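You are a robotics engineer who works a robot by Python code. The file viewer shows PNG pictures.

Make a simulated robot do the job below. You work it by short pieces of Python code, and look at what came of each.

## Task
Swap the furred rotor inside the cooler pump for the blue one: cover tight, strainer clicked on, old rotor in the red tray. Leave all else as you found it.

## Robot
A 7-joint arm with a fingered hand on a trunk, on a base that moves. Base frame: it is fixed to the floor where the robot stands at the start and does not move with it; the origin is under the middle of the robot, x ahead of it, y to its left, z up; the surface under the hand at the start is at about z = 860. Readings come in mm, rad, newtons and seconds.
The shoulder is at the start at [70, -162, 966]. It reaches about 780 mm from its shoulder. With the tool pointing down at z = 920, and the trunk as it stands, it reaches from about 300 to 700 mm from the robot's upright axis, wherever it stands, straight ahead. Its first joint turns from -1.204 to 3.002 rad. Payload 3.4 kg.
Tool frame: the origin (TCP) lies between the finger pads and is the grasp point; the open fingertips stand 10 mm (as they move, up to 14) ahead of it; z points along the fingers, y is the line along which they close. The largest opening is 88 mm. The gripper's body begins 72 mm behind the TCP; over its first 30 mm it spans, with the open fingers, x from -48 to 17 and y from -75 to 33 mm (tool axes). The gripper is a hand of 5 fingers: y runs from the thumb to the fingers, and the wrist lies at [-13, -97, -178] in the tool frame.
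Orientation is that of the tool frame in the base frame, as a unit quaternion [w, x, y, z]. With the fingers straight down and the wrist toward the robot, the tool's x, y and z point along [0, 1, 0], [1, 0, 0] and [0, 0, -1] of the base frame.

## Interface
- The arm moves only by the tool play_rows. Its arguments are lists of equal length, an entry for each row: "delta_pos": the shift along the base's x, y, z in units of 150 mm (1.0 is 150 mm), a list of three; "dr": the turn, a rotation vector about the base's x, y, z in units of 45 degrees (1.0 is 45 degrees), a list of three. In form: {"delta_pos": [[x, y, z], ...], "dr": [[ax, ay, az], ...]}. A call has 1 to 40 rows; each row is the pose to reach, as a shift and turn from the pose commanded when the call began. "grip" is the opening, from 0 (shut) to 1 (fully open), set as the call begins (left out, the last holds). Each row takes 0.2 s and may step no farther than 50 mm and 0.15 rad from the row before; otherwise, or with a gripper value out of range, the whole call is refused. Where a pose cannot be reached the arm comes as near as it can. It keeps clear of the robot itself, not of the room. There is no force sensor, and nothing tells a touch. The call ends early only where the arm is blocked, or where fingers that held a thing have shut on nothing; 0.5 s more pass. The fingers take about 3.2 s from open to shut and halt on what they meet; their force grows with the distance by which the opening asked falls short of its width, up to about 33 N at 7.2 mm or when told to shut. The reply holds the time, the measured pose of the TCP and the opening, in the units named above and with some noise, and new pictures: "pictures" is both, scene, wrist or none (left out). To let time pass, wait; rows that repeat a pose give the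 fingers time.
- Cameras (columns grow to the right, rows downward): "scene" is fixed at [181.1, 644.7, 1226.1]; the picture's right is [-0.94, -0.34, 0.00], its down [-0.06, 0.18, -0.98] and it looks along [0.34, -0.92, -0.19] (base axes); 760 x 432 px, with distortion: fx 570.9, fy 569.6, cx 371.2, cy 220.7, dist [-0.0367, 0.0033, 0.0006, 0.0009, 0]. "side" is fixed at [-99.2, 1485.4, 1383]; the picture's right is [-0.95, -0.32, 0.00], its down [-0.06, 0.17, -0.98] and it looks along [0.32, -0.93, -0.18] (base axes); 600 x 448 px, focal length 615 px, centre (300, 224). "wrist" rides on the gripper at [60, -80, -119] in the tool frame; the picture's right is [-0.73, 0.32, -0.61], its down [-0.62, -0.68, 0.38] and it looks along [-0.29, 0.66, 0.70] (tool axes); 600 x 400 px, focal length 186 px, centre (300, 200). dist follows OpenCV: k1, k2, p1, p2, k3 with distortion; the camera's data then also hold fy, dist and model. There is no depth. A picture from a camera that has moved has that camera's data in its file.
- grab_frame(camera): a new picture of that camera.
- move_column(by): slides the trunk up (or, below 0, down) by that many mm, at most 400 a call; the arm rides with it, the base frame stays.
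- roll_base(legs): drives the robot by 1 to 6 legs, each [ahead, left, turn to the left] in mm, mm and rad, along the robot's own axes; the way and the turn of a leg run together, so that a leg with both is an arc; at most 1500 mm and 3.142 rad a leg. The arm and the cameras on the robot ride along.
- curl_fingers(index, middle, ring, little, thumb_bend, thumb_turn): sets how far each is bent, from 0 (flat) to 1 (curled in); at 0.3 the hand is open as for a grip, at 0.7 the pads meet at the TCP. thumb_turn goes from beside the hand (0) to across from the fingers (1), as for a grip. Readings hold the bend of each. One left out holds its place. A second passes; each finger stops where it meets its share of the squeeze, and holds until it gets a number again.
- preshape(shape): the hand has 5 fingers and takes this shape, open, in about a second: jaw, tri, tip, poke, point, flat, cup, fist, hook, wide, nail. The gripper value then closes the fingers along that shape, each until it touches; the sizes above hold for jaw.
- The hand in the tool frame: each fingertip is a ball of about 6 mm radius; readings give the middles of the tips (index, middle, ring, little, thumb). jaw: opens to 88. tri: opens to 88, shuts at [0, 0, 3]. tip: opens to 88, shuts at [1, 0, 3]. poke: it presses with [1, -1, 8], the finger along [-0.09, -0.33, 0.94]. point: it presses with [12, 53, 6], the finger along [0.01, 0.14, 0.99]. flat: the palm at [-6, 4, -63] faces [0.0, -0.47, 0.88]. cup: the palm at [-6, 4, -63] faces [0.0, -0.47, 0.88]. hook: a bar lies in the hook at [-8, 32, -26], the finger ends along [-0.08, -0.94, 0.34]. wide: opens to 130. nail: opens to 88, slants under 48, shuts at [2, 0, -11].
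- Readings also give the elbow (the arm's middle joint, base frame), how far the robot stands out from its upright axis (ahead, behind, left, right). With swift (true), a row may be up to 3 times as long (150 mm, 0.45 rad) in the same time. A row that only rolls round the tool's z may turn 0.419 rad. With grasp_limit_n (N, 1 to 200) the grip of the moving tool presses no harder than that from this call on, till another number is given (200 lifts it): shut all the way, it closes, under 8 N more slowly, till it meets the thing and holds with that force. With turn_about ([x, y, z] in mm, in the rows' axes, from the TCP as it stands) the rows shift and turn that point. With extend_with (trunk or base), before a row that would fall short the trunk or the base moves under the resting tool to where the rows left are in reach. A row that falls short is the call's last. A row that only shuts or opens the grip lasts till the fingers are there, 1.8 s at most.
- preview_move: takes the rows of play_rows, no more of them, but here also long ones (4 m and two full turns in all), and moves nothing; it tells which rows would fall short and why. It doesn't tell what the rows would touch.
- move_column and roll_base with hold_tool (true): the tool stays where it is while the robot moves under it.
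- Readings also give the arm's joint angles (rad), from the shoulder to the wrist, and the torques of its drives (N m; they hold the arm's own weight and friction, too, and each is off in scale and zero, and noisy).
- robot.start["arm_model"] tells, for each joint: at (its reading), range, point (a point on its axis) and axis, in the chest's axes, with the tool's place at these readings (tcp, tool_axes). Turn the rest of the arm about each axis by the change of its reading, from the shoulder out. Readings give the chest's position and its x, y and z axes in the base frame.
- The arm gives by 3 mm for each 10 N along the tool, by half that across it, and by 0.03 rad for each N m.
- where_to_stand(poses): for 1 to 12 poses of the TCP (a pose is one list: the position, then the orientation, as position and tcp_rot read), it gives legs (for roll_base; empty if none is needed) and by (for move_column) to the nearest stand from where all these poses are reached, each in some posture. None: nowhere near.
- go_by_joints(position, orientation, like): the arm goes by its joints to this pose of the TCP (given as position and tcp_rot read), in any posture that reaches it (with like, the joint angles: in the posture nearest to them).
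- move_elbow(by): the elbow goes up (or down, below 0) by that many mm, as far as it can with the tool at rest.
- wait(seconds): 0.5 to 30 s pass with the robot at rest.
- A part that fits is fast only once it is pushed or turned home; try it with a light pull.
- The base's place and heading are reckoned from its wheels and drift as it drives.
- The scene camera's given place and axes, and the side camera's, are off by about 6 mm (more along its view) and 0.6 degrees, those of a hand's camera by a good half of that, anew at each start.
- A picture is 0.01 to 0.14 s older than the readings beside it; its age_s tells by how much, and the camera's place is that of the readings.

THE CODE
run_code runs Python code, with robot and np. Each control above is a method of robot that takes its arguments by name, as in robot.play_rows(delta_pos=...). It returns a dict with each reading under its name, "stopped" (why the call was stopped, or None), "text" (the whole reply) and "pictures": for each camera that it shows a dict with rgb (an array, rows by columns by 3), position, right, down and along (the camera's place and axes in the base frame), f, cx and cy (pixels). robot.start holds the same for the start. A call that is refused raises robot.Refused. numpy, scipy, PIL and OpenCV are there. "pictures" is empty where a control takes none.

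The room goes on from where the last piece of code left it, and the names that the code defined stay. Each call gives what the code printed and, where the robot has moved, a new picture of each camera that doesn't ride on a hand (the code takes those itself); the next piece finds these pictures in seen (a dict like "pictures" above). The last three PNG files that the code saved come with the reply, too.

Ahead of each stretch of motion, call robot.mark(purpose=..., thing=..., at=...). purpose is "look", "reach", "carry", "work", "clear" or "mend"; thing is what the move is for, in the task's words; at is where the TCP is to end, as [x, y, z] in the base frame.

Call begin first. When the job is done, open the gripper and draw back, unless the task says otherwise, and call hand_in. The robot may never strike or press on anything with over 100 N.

Request:
begin()

```text
The code runs in /workdir/runs/start0.
time_s: 0.0
position: [523.5, -163.5, 1127.3]
tcp_rot: [0.0, 0.707, 0.707, 0.001]
grip_width: 87.7
shape: jaw
bend: [0.3, 0.3, 0.3, 0.3, 0.3, 0.97]
fingertips: [[4.5, 49.1, 1.7], [-8.7, 50.1, 2.6], [-22.8, 49.6, -0.4], [-35.8, 47.9, -15.6], [-0.2, -49.8, 1.2]]
joint angles: [2.592, 0.552, -2.054, 1.278, -1.182, 1.41, -2.525]
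joint torques: [9.34, -3.16, 3.09, -2.47, -0.21, -0.46, 0.04]
elbow: [224.5, -302.7, 1192.8]
trunk travel left (down, up): [-452.0, 488.0]
robot x, y, heading: [-0.8, -1.2, -0.006]
stands out: [587.0, 261.0, 261.0, 380.0]
chest position: [1.7, -1.8, 966.1]
chest axes: [[1.0, 0.0, -0.0006], [0.0, 1.0, 0.0016], [0.0006, -0.0016, 1.0]]
at 0 s; pictures: scene, side
```

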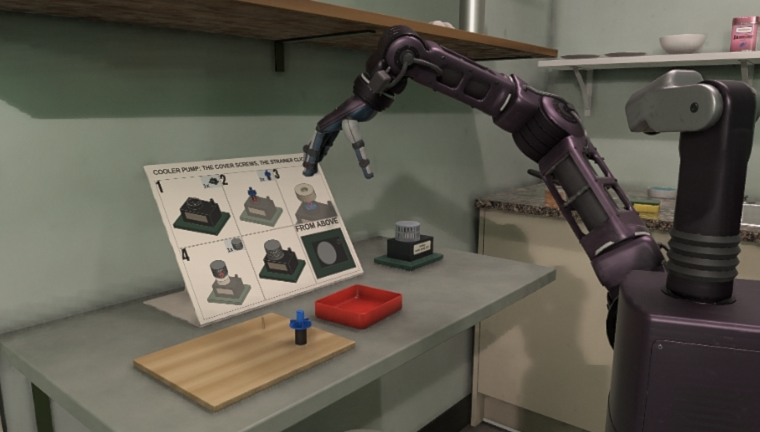

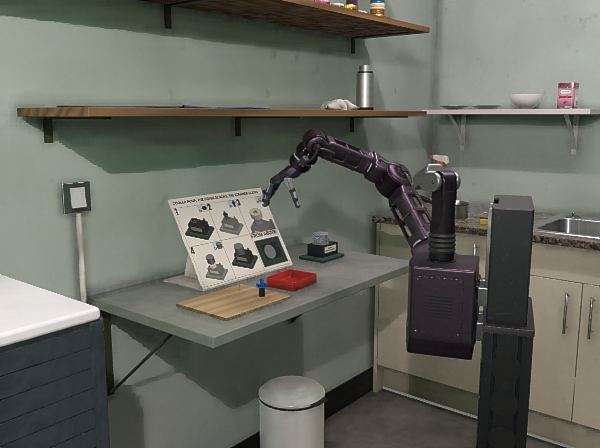

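```python
from PIL import Image
import cv2, json
print(robot.start.keys())
print(robot.start['arm_model'])
def save(img,name,box=None,s=1):
    im=Image.fromarray(img)
    if box: im=im.crop(box)
    im=im.resize((int(im.width*s),int(im.height*s)),Image.LANCZOS)
    im.save(name)
r=robot.grab_frame(camera='scene'); S0=r['pictures']['scene']
print({k:v for k,v in S0.items() if k!='rgb'})
r=robot.grab_frame(camera='wrist'); W0=r['pictures']['wrist']
print({k:v for k,v in W0.items() if k!='rgb'})
print({k:v for k,v in r.items() if k!='pictures'})
save(S0['rgb'],'a.png',(130,140,390,340),5)
save(S0['rgb'],'b.png',(270,200,470,370),6)
save(W0['rgb'],'c.png',None,2)
```

```text
dict_keys(['stopped', 'text', 'time_s', 'position', 'tcp_rot', 'grip_width', 'shape', 'bend', 'fingertips', 'joint angles', 'joint torques', 'elbow', 'trunk travel left (down, up)', 'robot x, y, heading', 'stands out', 'chest position', 'chest axes', 'pictures', 'arm_model'])
{'at': [2.59146, 0.5517, -2.05338, 1.27723, -1.18211, 1.41005, -2.52567], 'range': [[-1.15192, 2.96706], [-0.40143, 2.56563], [-2.56563, 2.56563], [0.03491, 2.51327], [-2.86234, 2.86234], [-1.41372, 1.41372], [-3.00197, 3.00197]], 'point': [[69.4, -93.6, 0.2], [69.4, -160.1, 0.3], [110.6, -208.6, 67.7], [225.0, -300.2, 229.3], [293.7, -273.0, 277.6], [425.0, -171.6, 340.9], [458.1, -171.7, 297.0]], 'axis': [[0.0, -1.0, 0.0016], [0.8528, -0.0008, -0.5222], [0.4447, -0.523, 0.7271], [-0.6284, 0.3963, 0.6694], [0.7397, 0.5709, 0.3563], [-0.4611, 0.8156, -0.3497], [0.6022, -0.0018, -0.7983]], 'slides': [False, False, False, False, False, False, False], 'tcp': [522.0, -159.4, 163.1], 'tool_axes': [[0.0001, 1.0, -0.0022], [1.0, -0.0001, 0.0005], [0.0005, -0.0022, -1.0]]}
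{'position': array([ 181.1,  644.7, 1226.1]), 'right': array([-0.9397, -0.342 ,  0.    ]), 'down': array([-0.0637,  0.1751, -0.9825]), 'along': array([ 0.336 , -0.9233, -0.1864]), 'f': 570.9, 'cx': 371.2, 'cy': 220.7, 'fy': 569.6, 'dist': array([-0.0367,  0.0033,  0.0006,  0.0009,  0.    ]), 'model': 'radial', 'age_s': 0.064}
{'position': array([ 443.8, -103.9, 1246.6]), 'right': array([ 0.3244, -0.7264,  0.606 ]), 'down': array([-0.6807, -0.6241, -0.3837]), 'along': array([ 0.6569, -0.288 , -0.6969]), 'f': 185.5, 'cx': 300.0, 'cy': 200.0, 'age_s': 0.029}
{'stopped': None, 'text': 'taken', 'taken': ''}
at 0 s; pictures: a.png, b.png, c.png
```

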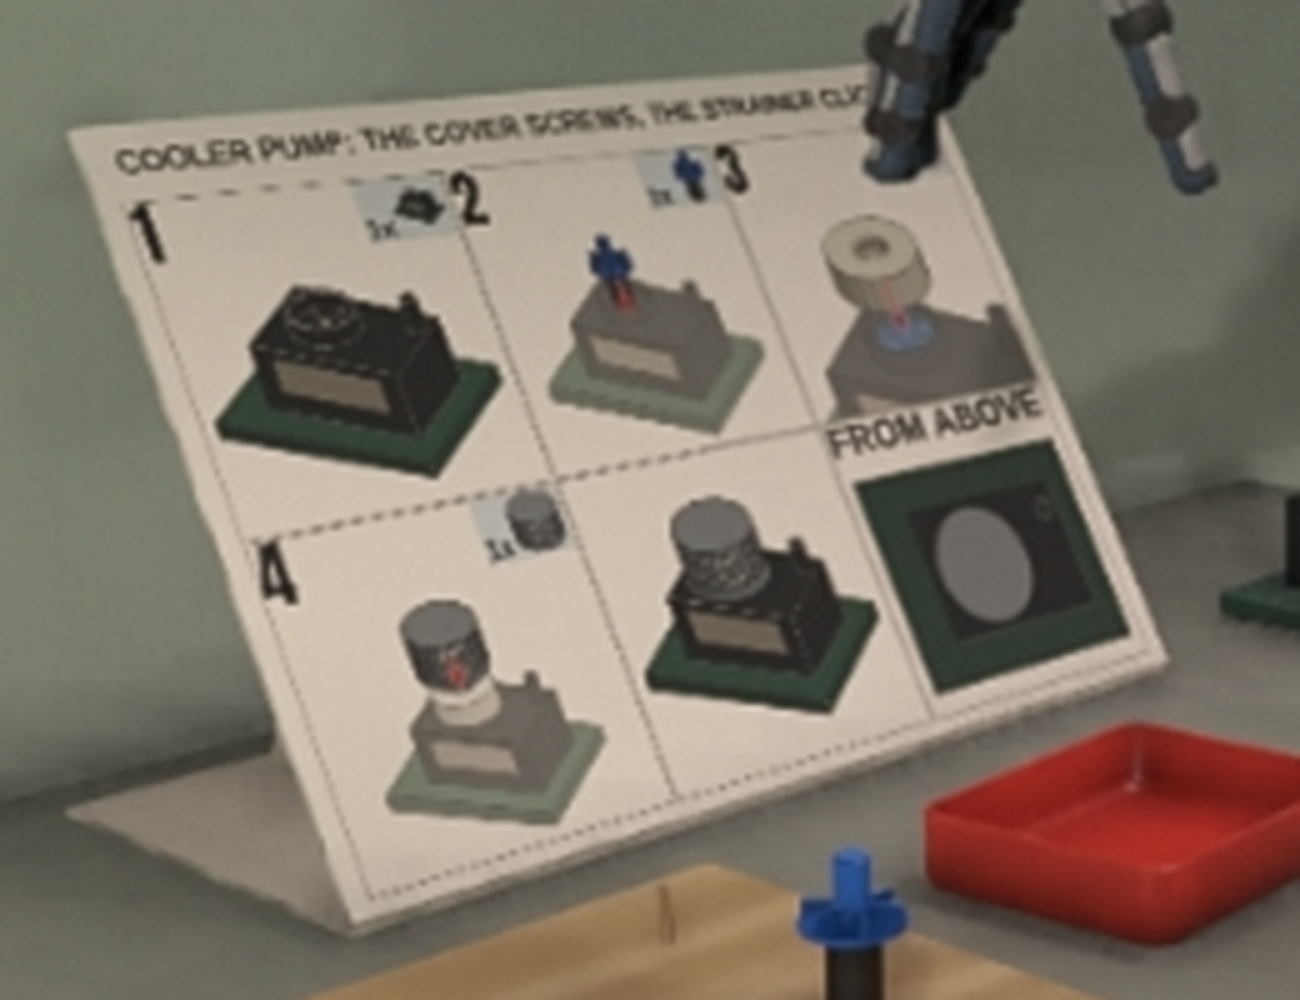

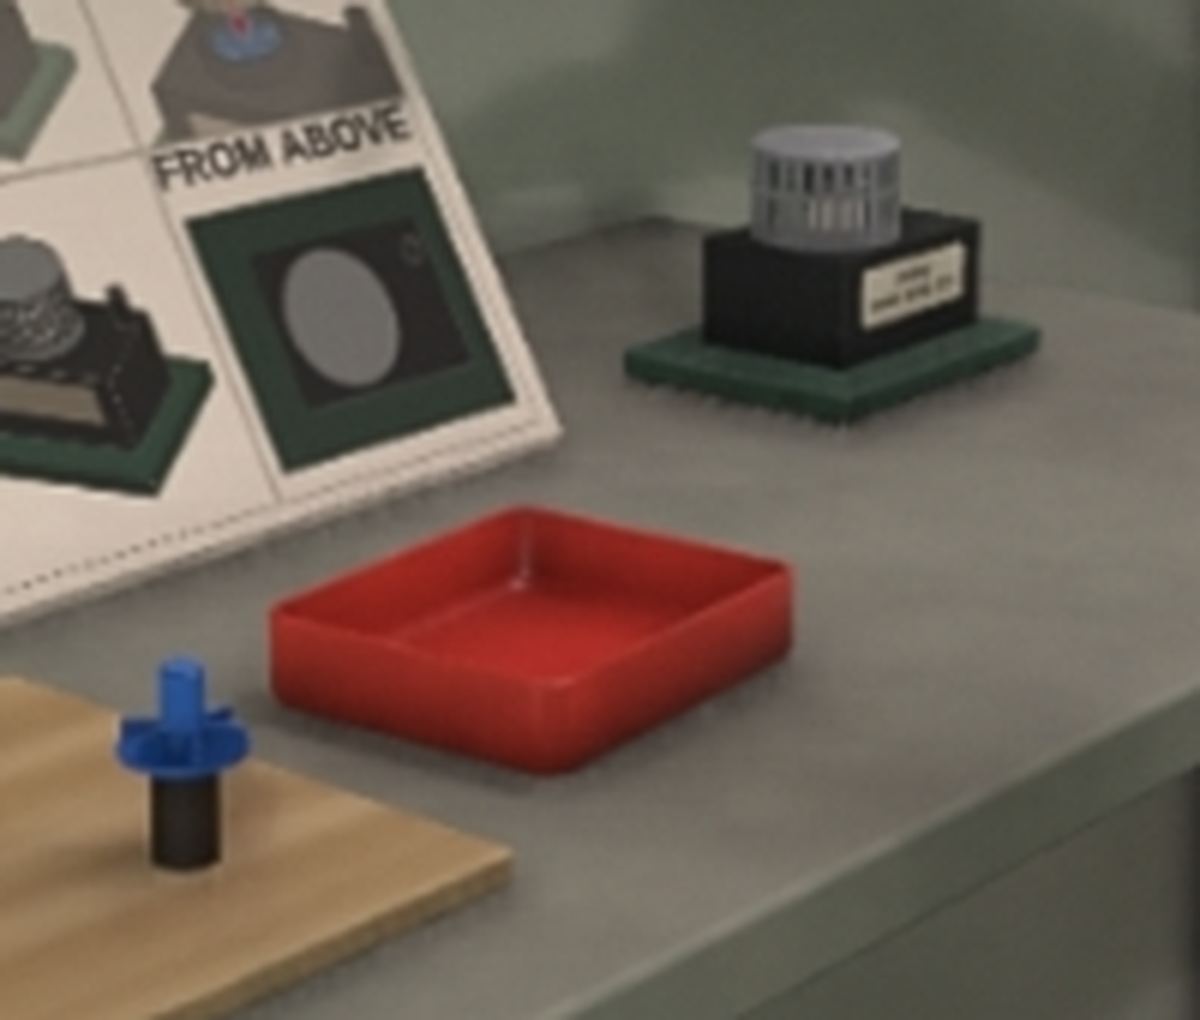

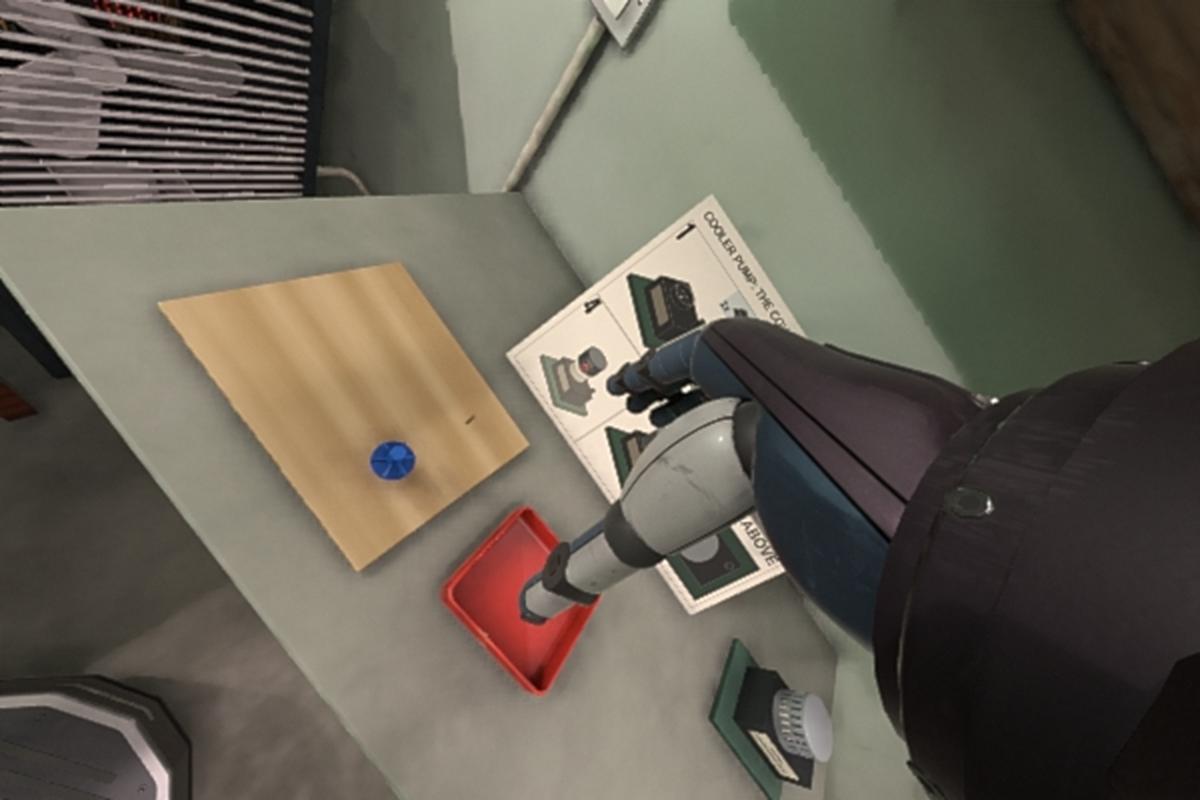

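```python
from scipy.spatial.transform import Rotation as Rot
from scipy.optimize import least_squares
def frame(cam,n=6):
    ps=[robot.grab_frame(camera=cam)['pictures'][cam] for _ in range(n)]
    P=dict(ps[-1]); P['rgb']=np.clip(np.mean([p['rgb'].astype(float) for p in ps],0),0,255).astype(np.uint8)
    for k in ['position','right','down','along']: P[k]=np.mean([p[k] for p in ps],0)
    return P
def KD(P):
    K=np.array([[P['f'],0,P['cx']],[0,P.get('fy',P['f']),P['cy']],[0,0,1.]])
    return K,np.array(P.get('dist',np.zeros(5)),float)
def Rc(P): return np.array([P['right'],P['down'],P['along']],float)
def ray(P,u,v):
    K,D=KD(P); x=cv2.undistortPoints(np.array([[[u,v]]],float),K,D)[0,0]
    d=Rc(P).T@np.array([x[0],x[1],1]); return np.array(P['position'],float),d/np.linalg.norm(d)
def onz(P,u,v,z):
    o,d=ray(P,u,v); return o+d*(z-o[2])/d[2]
def proj(P,X):
    X=np.atleast_2d(np.array(X,float)); c=(X-P['position'])@Rc(P).T
    K,D=KD(P); return cv2.projectPoints(c,np.zeros(3),np.zeros(3),K,D)[0][:,0]
def tri(obs):
    A=np.zeros((3,3));b=np.zeros(3);rs=[]
    for P,u,v in obs:
        o,d=ray(P,u,v);M=np.eye(3)-np.outer(d,d);A+=M;b+=M@o;rs.append((o,M))
    X=np.linalg.solve(A,b); return X,[round(float(np.linalg.norm(M@(X-o))),1) for o,M in rs]
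from PIL import ImageDraw
def zoom(P,name,box,s,pts=None,gamma=1.0,grid=10,lines=None):
    img=(255*(P['rgb']/255.)**gamma).astype(np.uint8)
    im=Image.fromarray(img).crop(box); im=im.resize((int(im.width*s),int(im.height*s)),Image.BICUBIC)
    d=ImageDraw.Draw(im)
    if grid:
        for u in range(-(-box[0]//grid)*grid,box[2],grid):
            x=(u-box[0]+.5)*s; d.line([x,0,x,8],fill='yellow'); d.text((x+2,8),str(u),fill='yellow')
        for v in range(-(-box[1]//grid)*grid,box[3],grid):
            y=(v-box[1]+.5)*s; d.line([0,y,8,y],fill='yellow'); d.text((10,y-5),str(v),fill='yellow')
    if pts is not None:
        for u,v in pts:
            x=(u-box[0]+.5)*s;y=(v-box[1]+.5)*s; d.ellipse([x-1.2,y-1.2,x+1.2,y+1.2],fill='lime')
    im.save(name)
np.set_printoptions(precision=2,suppress=True)
S0=frame('scene',10);D0=frame('side',10);W0=frame('wrist',10)
zoom(S0,'a.png',(360,205,460,285),12,gamma=.7)
zoom(D0,'b.png',(240,220,360,310),10,gamma=.7)
zoom(W0,'c.png',(340,310,440,400),11,gamma=.7)
```

```text
at 0 s; pictures: a.png, b.png, c.png
```

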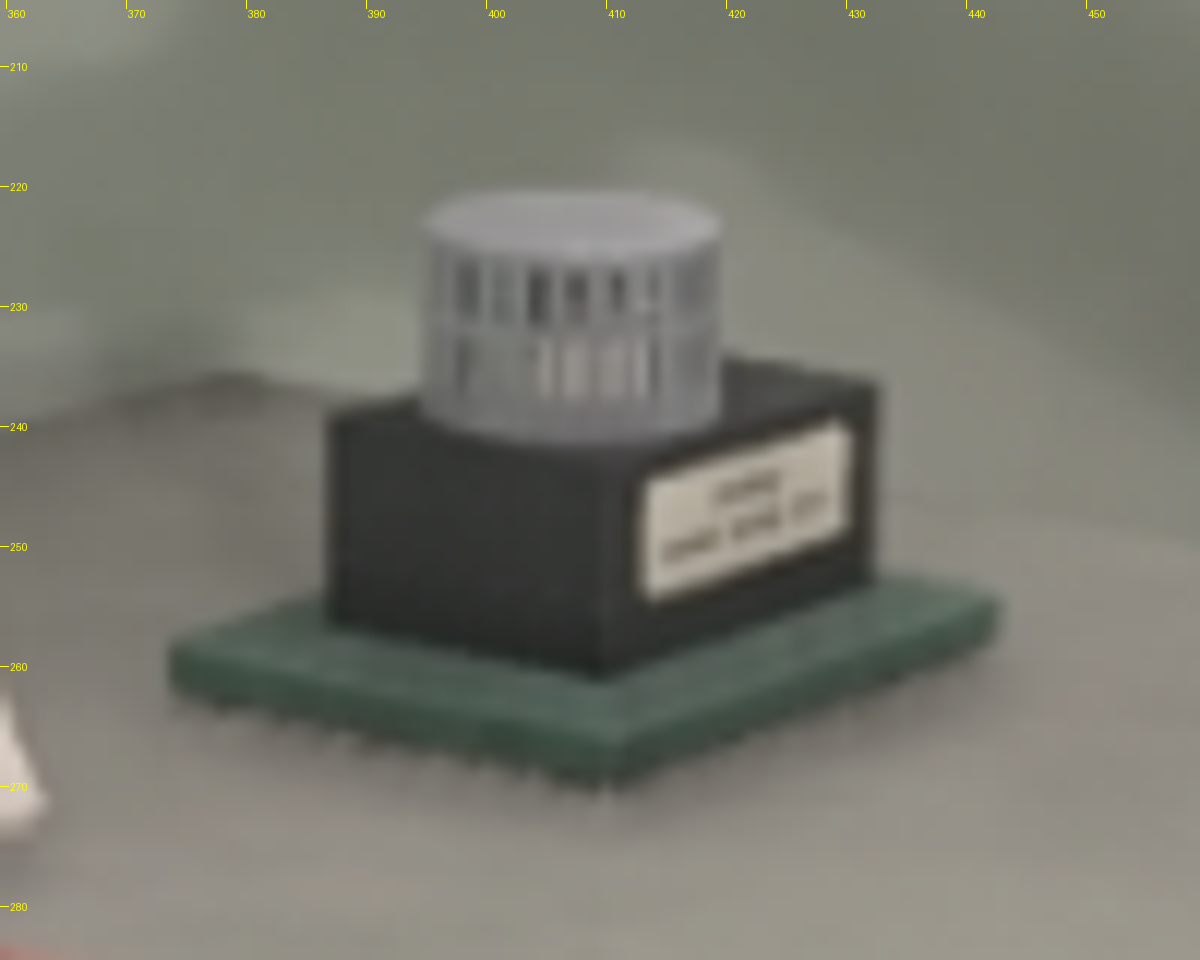

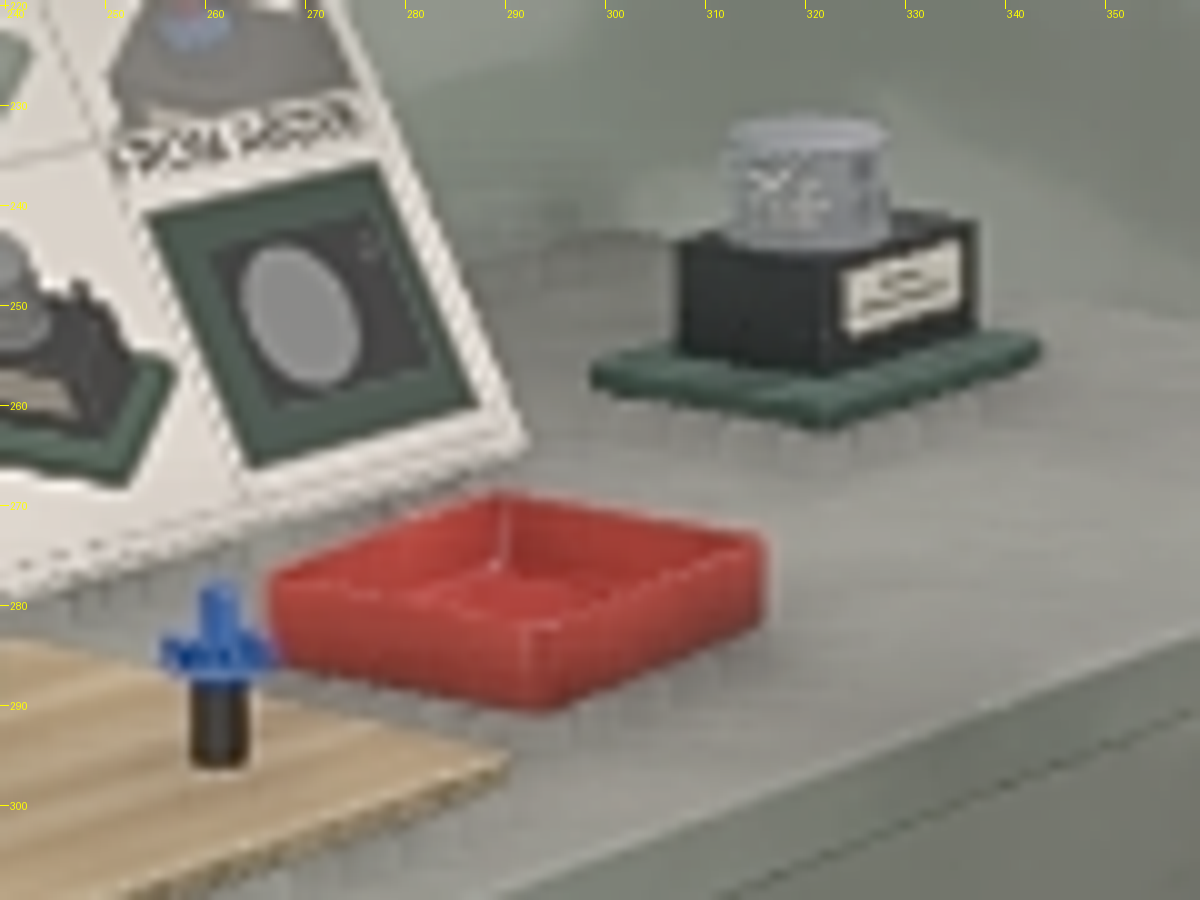

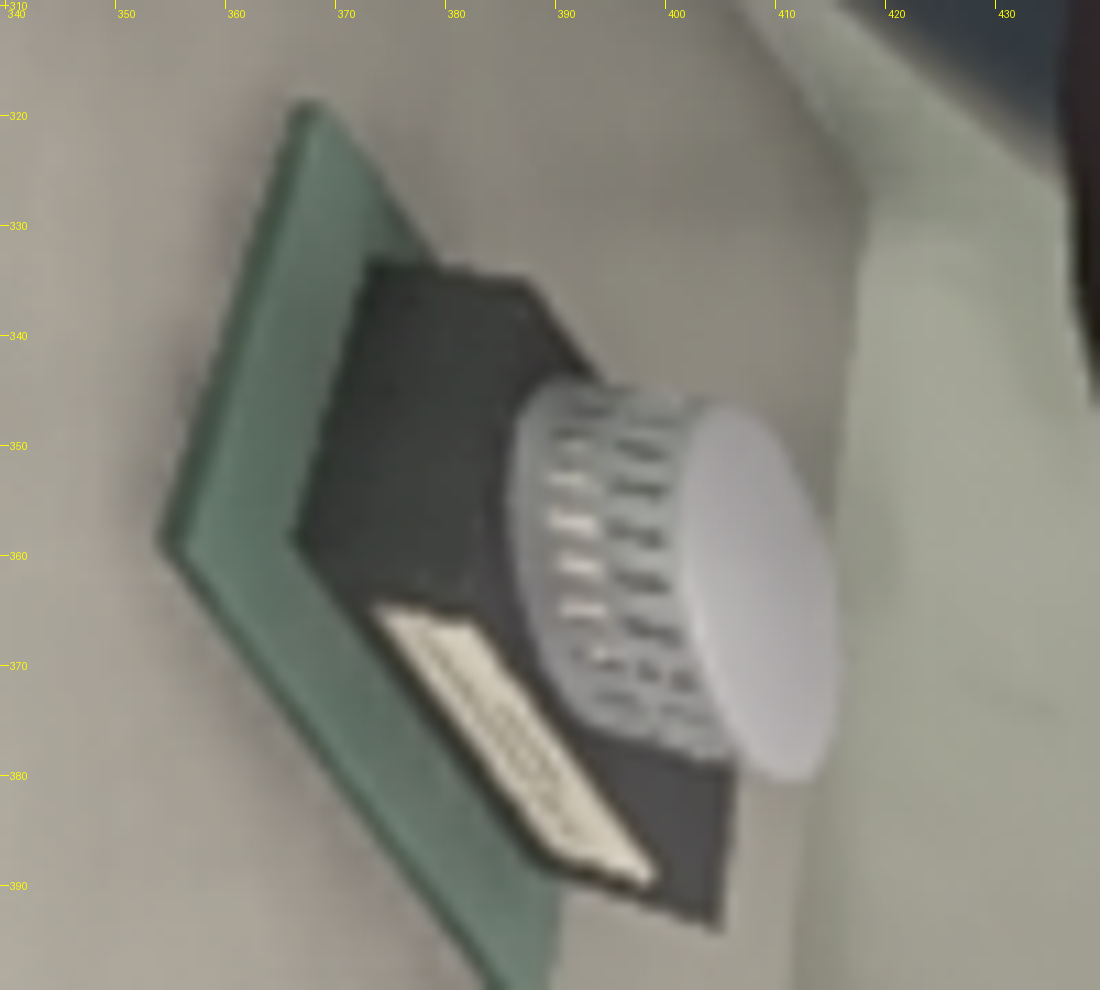

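```python
print('strainer top',tri([(S0,407,223.2),(W0,408.5,363.5)]),tri([(S0,407,223.2),(W0,408.5,363.5),(D0,320.3,232.7)]))
print('plate near corner top',tri([(S0,410.3,266),(W0,356,359),(D0,322,259.5)]))
print('plate left corner top',tri([(S0,373.5,258.3),(W0,368.3,319),(D0,298.5,255.7)]))
print('body near bottom',tri([(S0,409.7,261),(W0,366,358.7)]))
print('body left top',tri([(S0,386.8,238.7),(W0,387.3,335)]))
print('body right top',tri([(S0,432.8,236.3),(W0,405,394.3)]))
zoom(S0,'a.png',(240,270,420,370),7,gamma=.8)
zoom(W0,'b.png',(160,190,320,360),7,gamma=.8)
zoom(W0,'c.png',(240,80,420,260),6,gamma=.8)
```

```text
strainer top (array([ 544.98, -606.72,  974.28]), [3.1, 3.1]) (array([ 549.79, -629.5 ,  961.91]), [8.4, 3.4, 7.9])
plate near corner top (array([ 521.07, -558.69,  878.34]), [7.5, 2.5, 6.7])
plate left corner top (array([ 621.17, -593.08,  877.86]), [8.9, 3.4, 7.4])
body near bottom (array([ 528.87, -574.88,  892.63]), [2.3, 2.3])
body left top (array([ 587.12, -586.63,  937.89]), [3.3, 3.3])
body right top (array([ 497.44, -658.95,  935.71]), [1.5, 1.5])
at 0 s; pictures: a.png, b.png, c.png
```

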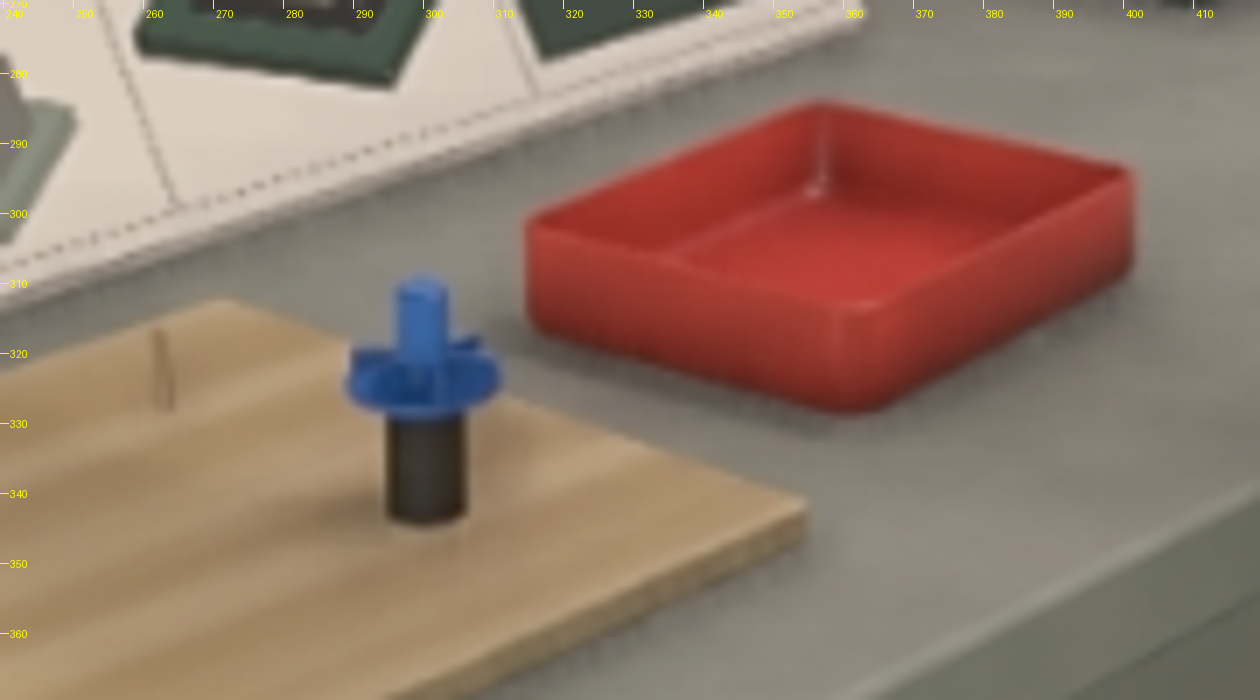

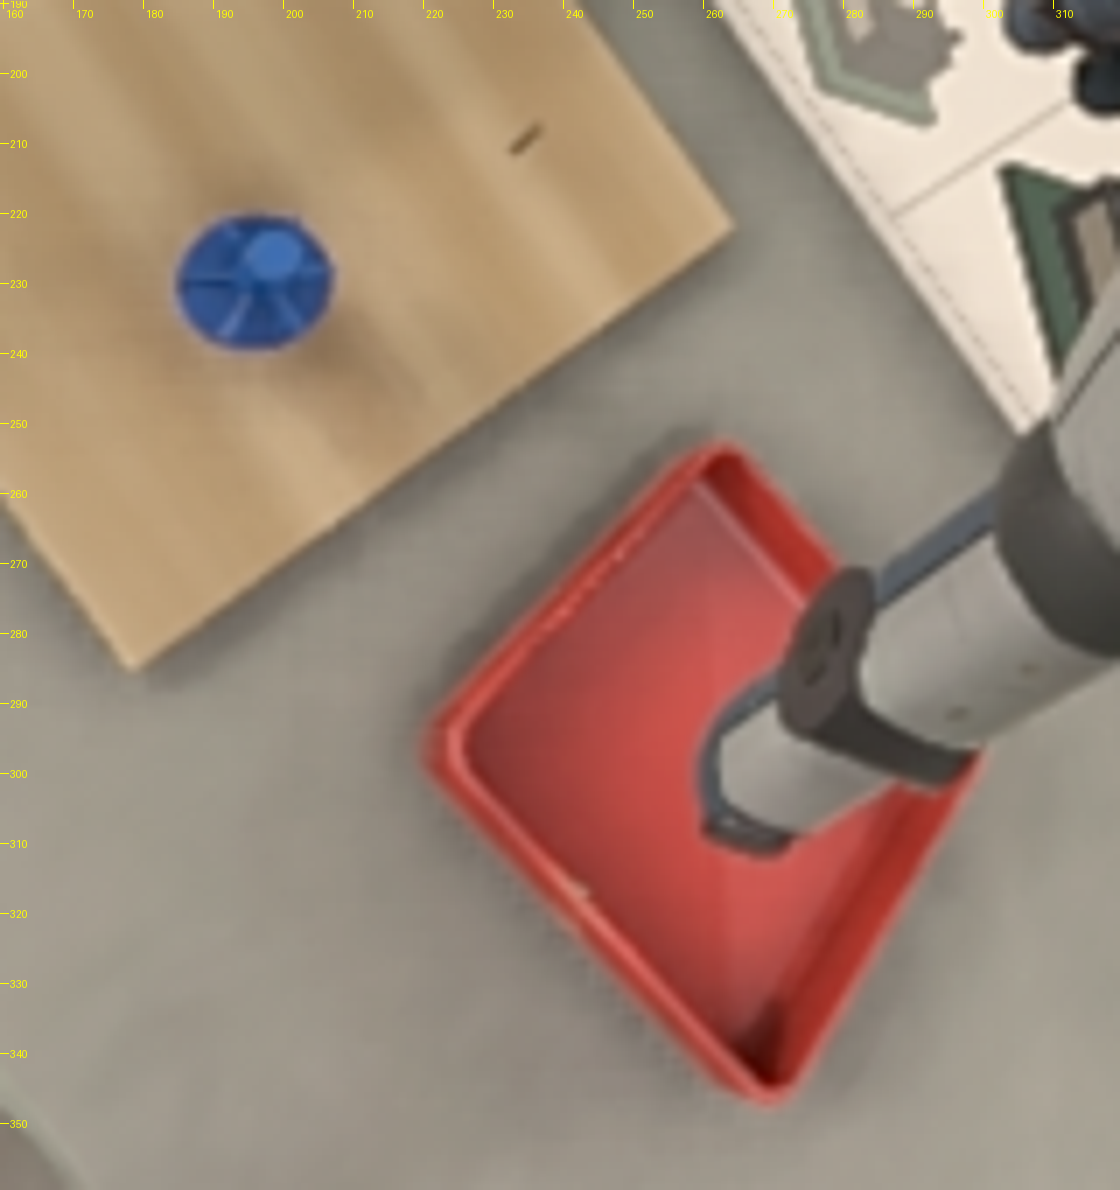

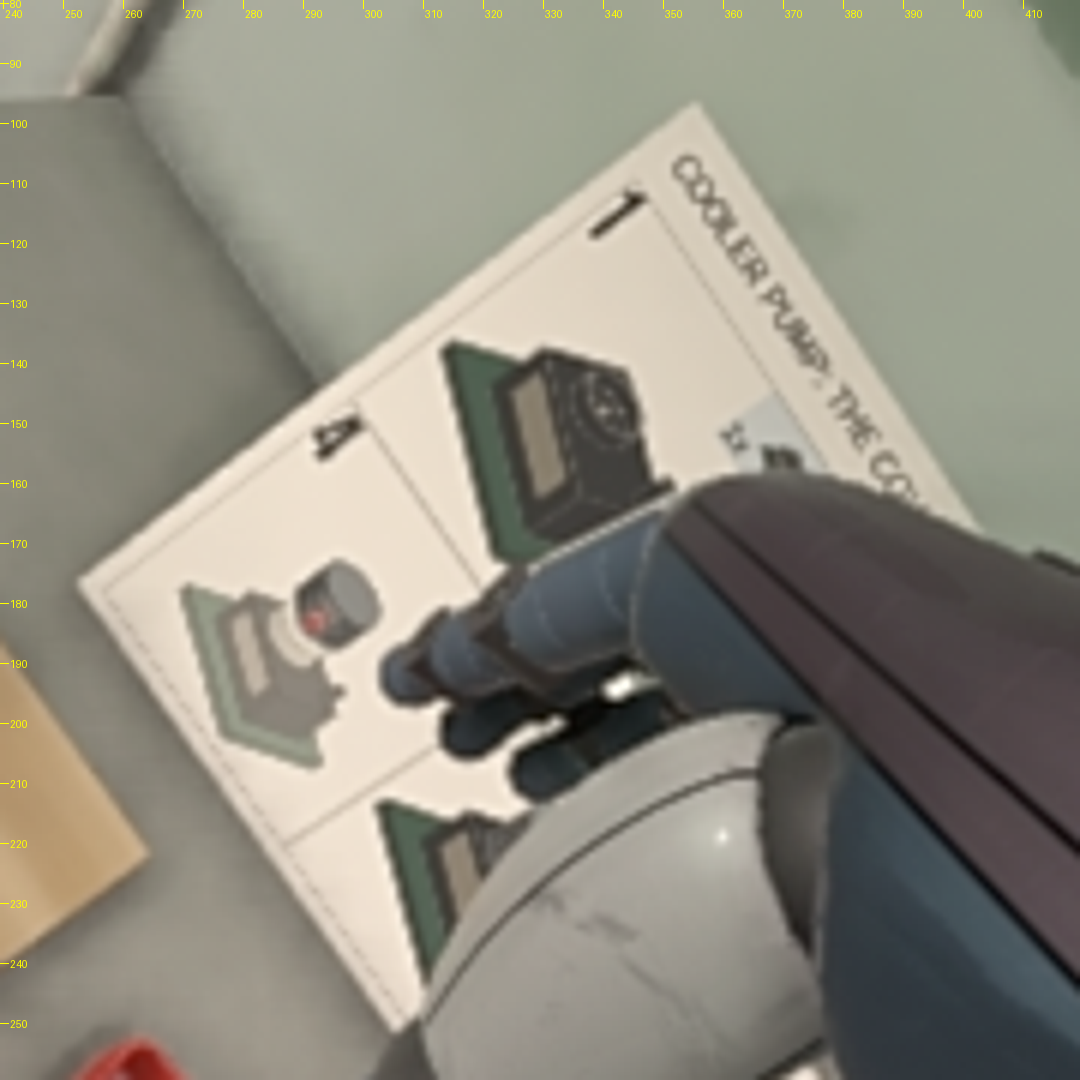

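```python
print('rotor top',tri([(S0,299.8,310.5),(W0,198.5,225.8)]))
print('rotor disc',tri([(S0,300,324),(W0,195.8,229.8)]))
print('board near-right',tri([(S0,355,341.3),(W0,178.5,285.3)]))
print('board far-right',tri([(S0,271.5,312),(W0,264.3,222)]))
print('board near-left',tri([(S0,212,407),(W0,79.5,151)]))
print('board far-left',tri([(S0,134,361),(W0,200.5,131.5)]))
print('scratch',tri([(S0,262.2,316.7),(W0,232.5,211.5)]),tri([(S0,264,328),(W0,237,207.3)]))
print('scratch2',tri([(S0,262.2,316.7),(W0,237,207.3)]),tri([(S0,264,328),(W0,232.5,211.5)]))
print('card bl',tri([(S0,201,324),(W0,252.3,176.5)]),'tl',tri([(S0,143.5,166),(W0,355.3,96.3)]),'br',tri([(S0,363,272),(W0,346,306.5)]))
for a,b in [((361,313),(224,296)),((316,301),(263,253)),((401,294.5),(269.5,346))]: print('tray',tri([(S0,*a),(W0,*b)]))
print(onz(S0,300.5,342.5,876),onz(S0,300.5,342.5,870))
st=robot.start
print(proj(S0,np.array(st['position'])+Rot.from_quat(np.roll(st['tcp_rot'],-1)).apply(st['fingertips'])))
tips=np.array(st['position'])+Rot.from_quat(np.roll(st['tcp_rot'],-1)).apply(st['fingertips'])
zoom(S0,'a.png',(280,90,400,190),9,pts=proj(S0,tips),gamma=.7)
zoom(W0,'b.png',(240,150,400,330),6,pts=proj(W0,tips),gamma=.7)
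zoom(D0,'c.png',(240,130,340,220),10,pts=proj(D0,tips),gamma=.7)
```

```text
rotor top (array([561.43, -95.69, 928.74]), [4.6, 4.6])
rotor disc (array([561.59, -96.13, 906.85]), [4.9, 4.9])
board near-right (array([ 485.93, -131.38,  876.94]), [4.1, 4.1])
board far-right (array([ 670.49, -198.34,  877.2 ]), [5.2, 5.2])
board near-left (array([577.65, 110.44, 870.85]), [5.1, 5.1])
board far-left (array([763.13,  40.35, 870.49]), [4.5, 4.5])
scratch (array([ 639.42, -124.03,  896.22]), [10.1, 10.1]) (array([ 652.23, -130.62,  877.15]), [0.8, 0.8])
scratch2 (array([ 647.46, -127.73,  896.01]), [4.6, 4.6]) (array([ 644.03, -126.93,  877.18]), [4.9, 4.9])
card bl (array([ 757.44, -112.65,  872.74]), [5.6, 5.6]) tl (array([ 906.25, -166.46, 1128.95]), [5.3, 5.3]) br (array([ 613.86, -500.89,  877.35]), [3.3, 3.3])
tray (array([ 500.54, -197.58,  898.88]), [4.8, 4.8])
tray (array([ 596.38, -223.29,  899.58]), [3.7, 3.7])
tray (array([ 467.89, -310.5 ,  900.55]), [3.0, 3.0])
[568.34 -99.14 876.  ] [ 574.98 -111.89  870.  ]
[[311.74 177.98]
 [314.82 177.65]
 [318.87 174.89]
 [323.1  164.82]
 [372.2  179.89]]
at 0 s; pictures: a.png, b.png, c.png
```

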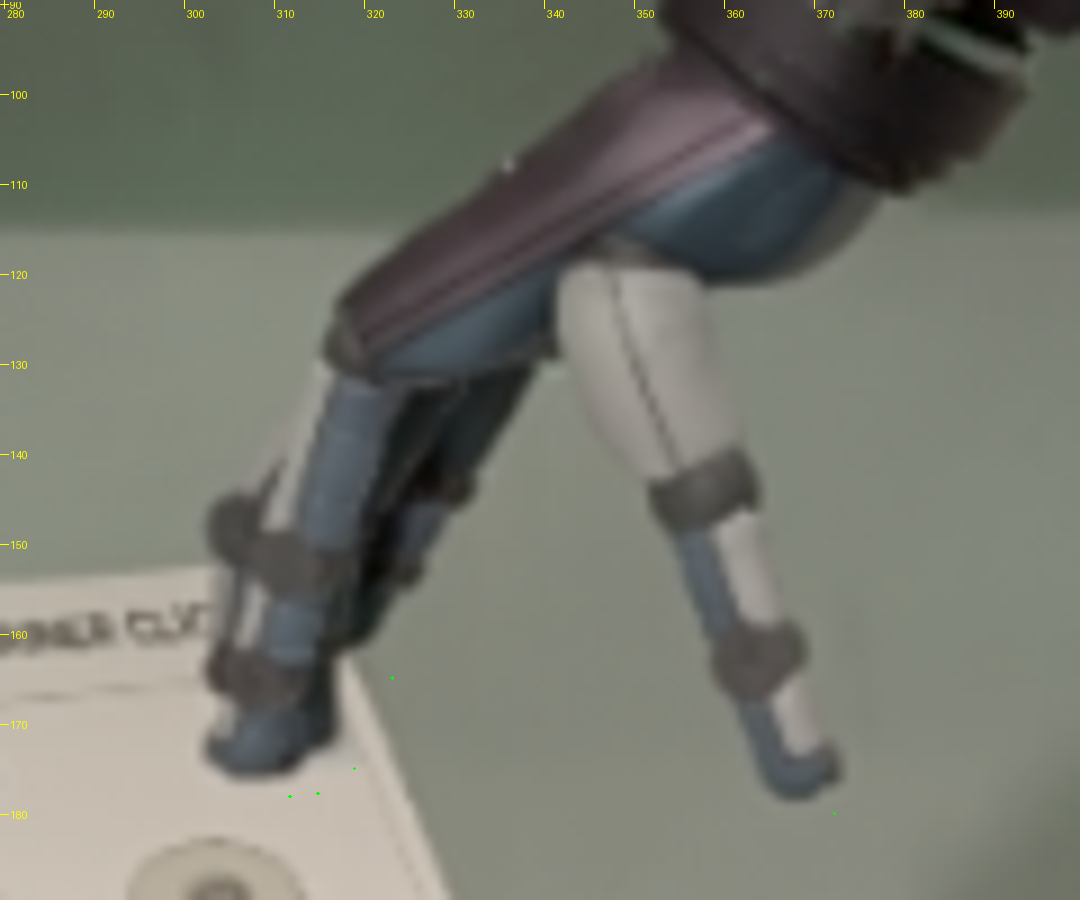

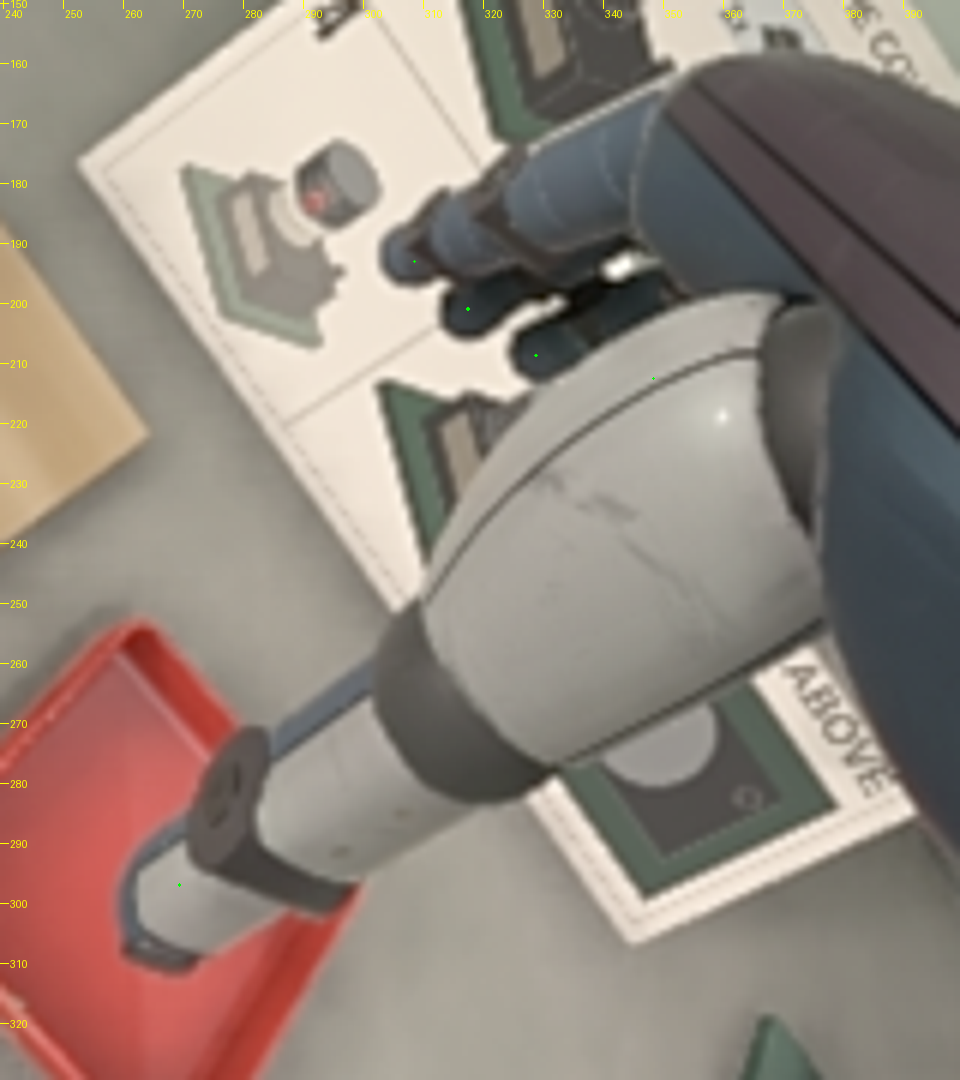

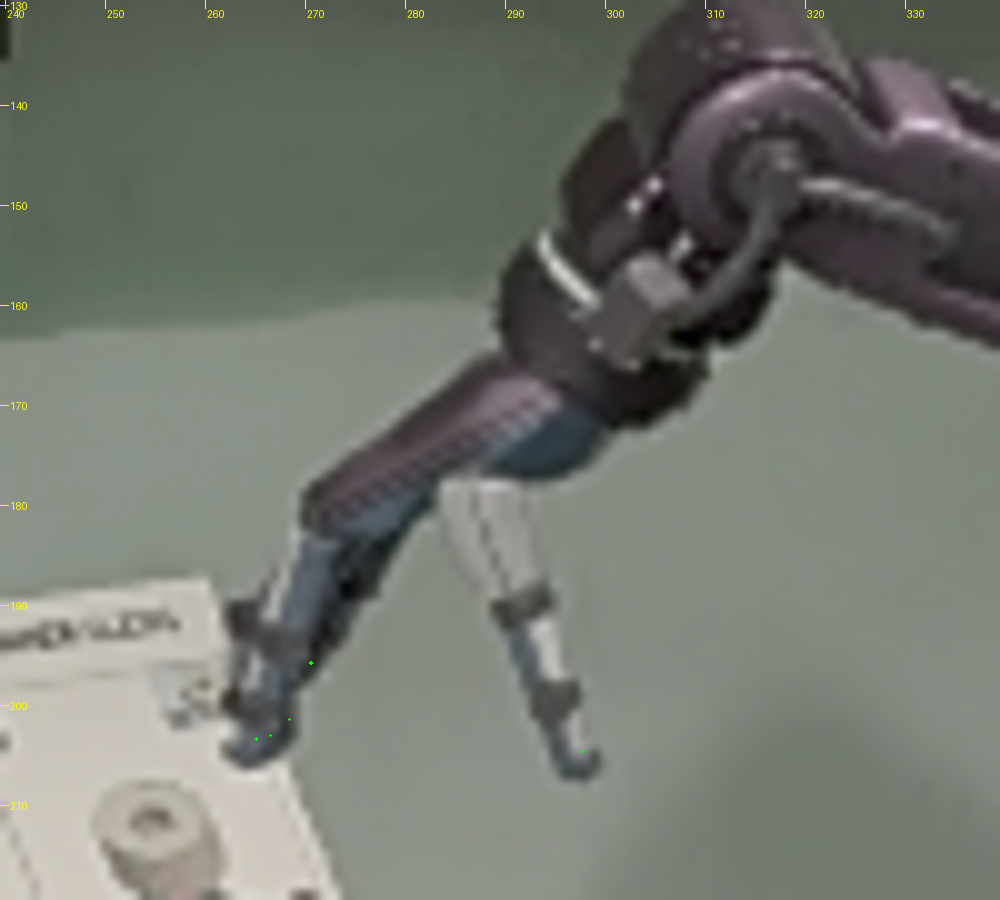

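```python
def corr(P,c):
    Q=dict(P);R=Rc(P);R2=Rot.from_rotvec(c[3:]).as_matrix()@R
    U,_,Vt=np.linalg.svd(R2);R2=U@Vt
    Q['position']=np.array(P['position'])+R.T@c[:3];Q['right'],Q['down'],Q['along']=R2;return Q
pts={
'str':[('S',407,223.2),('W',408.5,363.5),('D',320.3,232.7)],
'pn':[('S',410.3,266),('W',356,359),('D',322,259.5)],
'pl':[('S',373.5,258.3),('W',368.3,319),('D',298.5,255.7)],
'bn':[('S',409.7,261),('W',366,358.7),('D',322,256.8)],
'bl':[('S',386.8,238.7),('W',387.3,335),('D',307.2,243.3)],
'br':[('S',432.8,236.3),('W',405,394.3),('D',337.2,241.5)],
'rt':[('S',299.8,310.5),('W',198.5,225.8),('D',261.3,278.3)],
'rd':[('S',300,324),('W',195.8,229.8),('D',261.4,285.5)],
'b1':[('S',355,341.3),('W',178.5,285.3),('D',290.5,295.3)],
'b2':[('S',271.5,312),('W',264.3,222)],
'b3':[('S',212,407),('W',79.5,151)],
'b4':[('S',134,361),('W',200.5,131.5)],
'c1':[('S',201,324),('W',252.3,176.5)],
'c2':[('S',143.5,166),('W',355.3,96.3)],
'c3':[('S',363,272),('W',345.3,306.7),('D',292,263.5)]}
known=[('S',tips[0],306.5,172),('S',tips[4],367.7,174.6),('W',tips[0],307.6,192.4),('W',tips[1],317.3,201.5),('W',tips[2],328.6,208.7),('D',tips[0],264.2,204),('D',tips[4],297.3,205.2)]
names=list(pts);base={'S':S0,'W':W0,'D':D0}
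X0=np.concatenate([np.zeros(18)]+[tri([(base[c],u,v) for c,u,v in pts[n]])[0] for n in names])
def res(x):
    C={'S':corr(S0,x[:6]),'W':corr(W0,x[6:12]),'D':corr(D0,x[12:18])};r=[]
    for i,n in enumerate(names):
        for c,u,v in pts[n]: r+=list((proj(C[c],x[18+3*i:21+3*i])[0]-[u,v])/.5)
    for c,X,u,v in known: r+=list((proj(C[c],X)[0]-[u,v])/.6)
    z=lambda n:x[18+3*names.index(n)+2]
    for a,b in [('b1','b2'),('b1','b3'),('b1','b4'),('pn','pl'),('bl','br'),('c1','c3')]: r.append((z(a)-z(b))/.5)
    r+=list(x[:6]/[4,4,6,.007,.007,.007])+list(x[6:12]/[2,2,3,.004,.004,.004])+list(x[12:18]/[4,4,6,.007,.007,.007])
    return np.array(r)
sol=least_squares(res,X0,x_scale='jac');x=sol.x
print(sol.cost,x[:18].reshape(3,6)*[1,1,1,57.3,57.3,57.3])
PT={n:x[18+3*i:21+3*i] for i,n in enumerate(names)}
for n in names: print(n,PT[n])
cS,cW,cD=x[:6],x[6:12],x[12:18]
S,W,D=corr(S0,cS),corr(W0,cW),corr(D0,cD)
print('table',onz(S,556,269,860),onz(S,250,431,860),onz(S,379,235,860),onz(D,213,337,860),onz(D,88,296,860))
print('shelf corner',tri([(S,557,52),(D,424,113)]))
zoom(S0,'a.png',(0,0,760,432),2,gamma=.7,grid=50)
zoom(D0,'b.png',(0,0,600,448),2,gamma=.7,grid=50)
```

```text
12.890306059035273 [[ 4.82  2.58  1.48  0.4  -0.14 -0.08]
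 [ 0.92 -0.16  0.88  0.07  0.12 -0.17]
 [-0.62  0.37  1.4  -0.09 -0.08 -0.08]]
str [ 549.08 -642.57  954.61]
pn [ 518.93 -564.84  872.27]
pl [ 619.25 -598.83  872.28]
bn [ 530.05 -599.05  874.01]
bl [ 593.01 -620.06  916.56]
br [ 498.28 -690.96  916.44]
rt [559.86 -97.3  921.04]
rd [559.94 -97.61 899.11]
b1 [ 483.74 -133.51  866.71]
b2 [ 670.9  -202.9   866.99]
b3 [575.56 110.71 866.44]
b4 [760.53  39.36 866.39]
c1 [ 756.96 -115.34  865.26]
c2 [ 899.4  -167.68 1124.81]
c3 [ 612.81 -509.8   865.03]
table [ 206.1  -692.92  860.  ] [509.46 132.13 860.  ] [ 708.48 -897.23  860.  ] [550.74 228.08 860.  ] [1051.19   41.05  860.  ]
shelf corner (array([  250.7 , -1130.15,  1386.45]), [2.2, 2.2])
at 0 s; pictures: a.png, b.png
```

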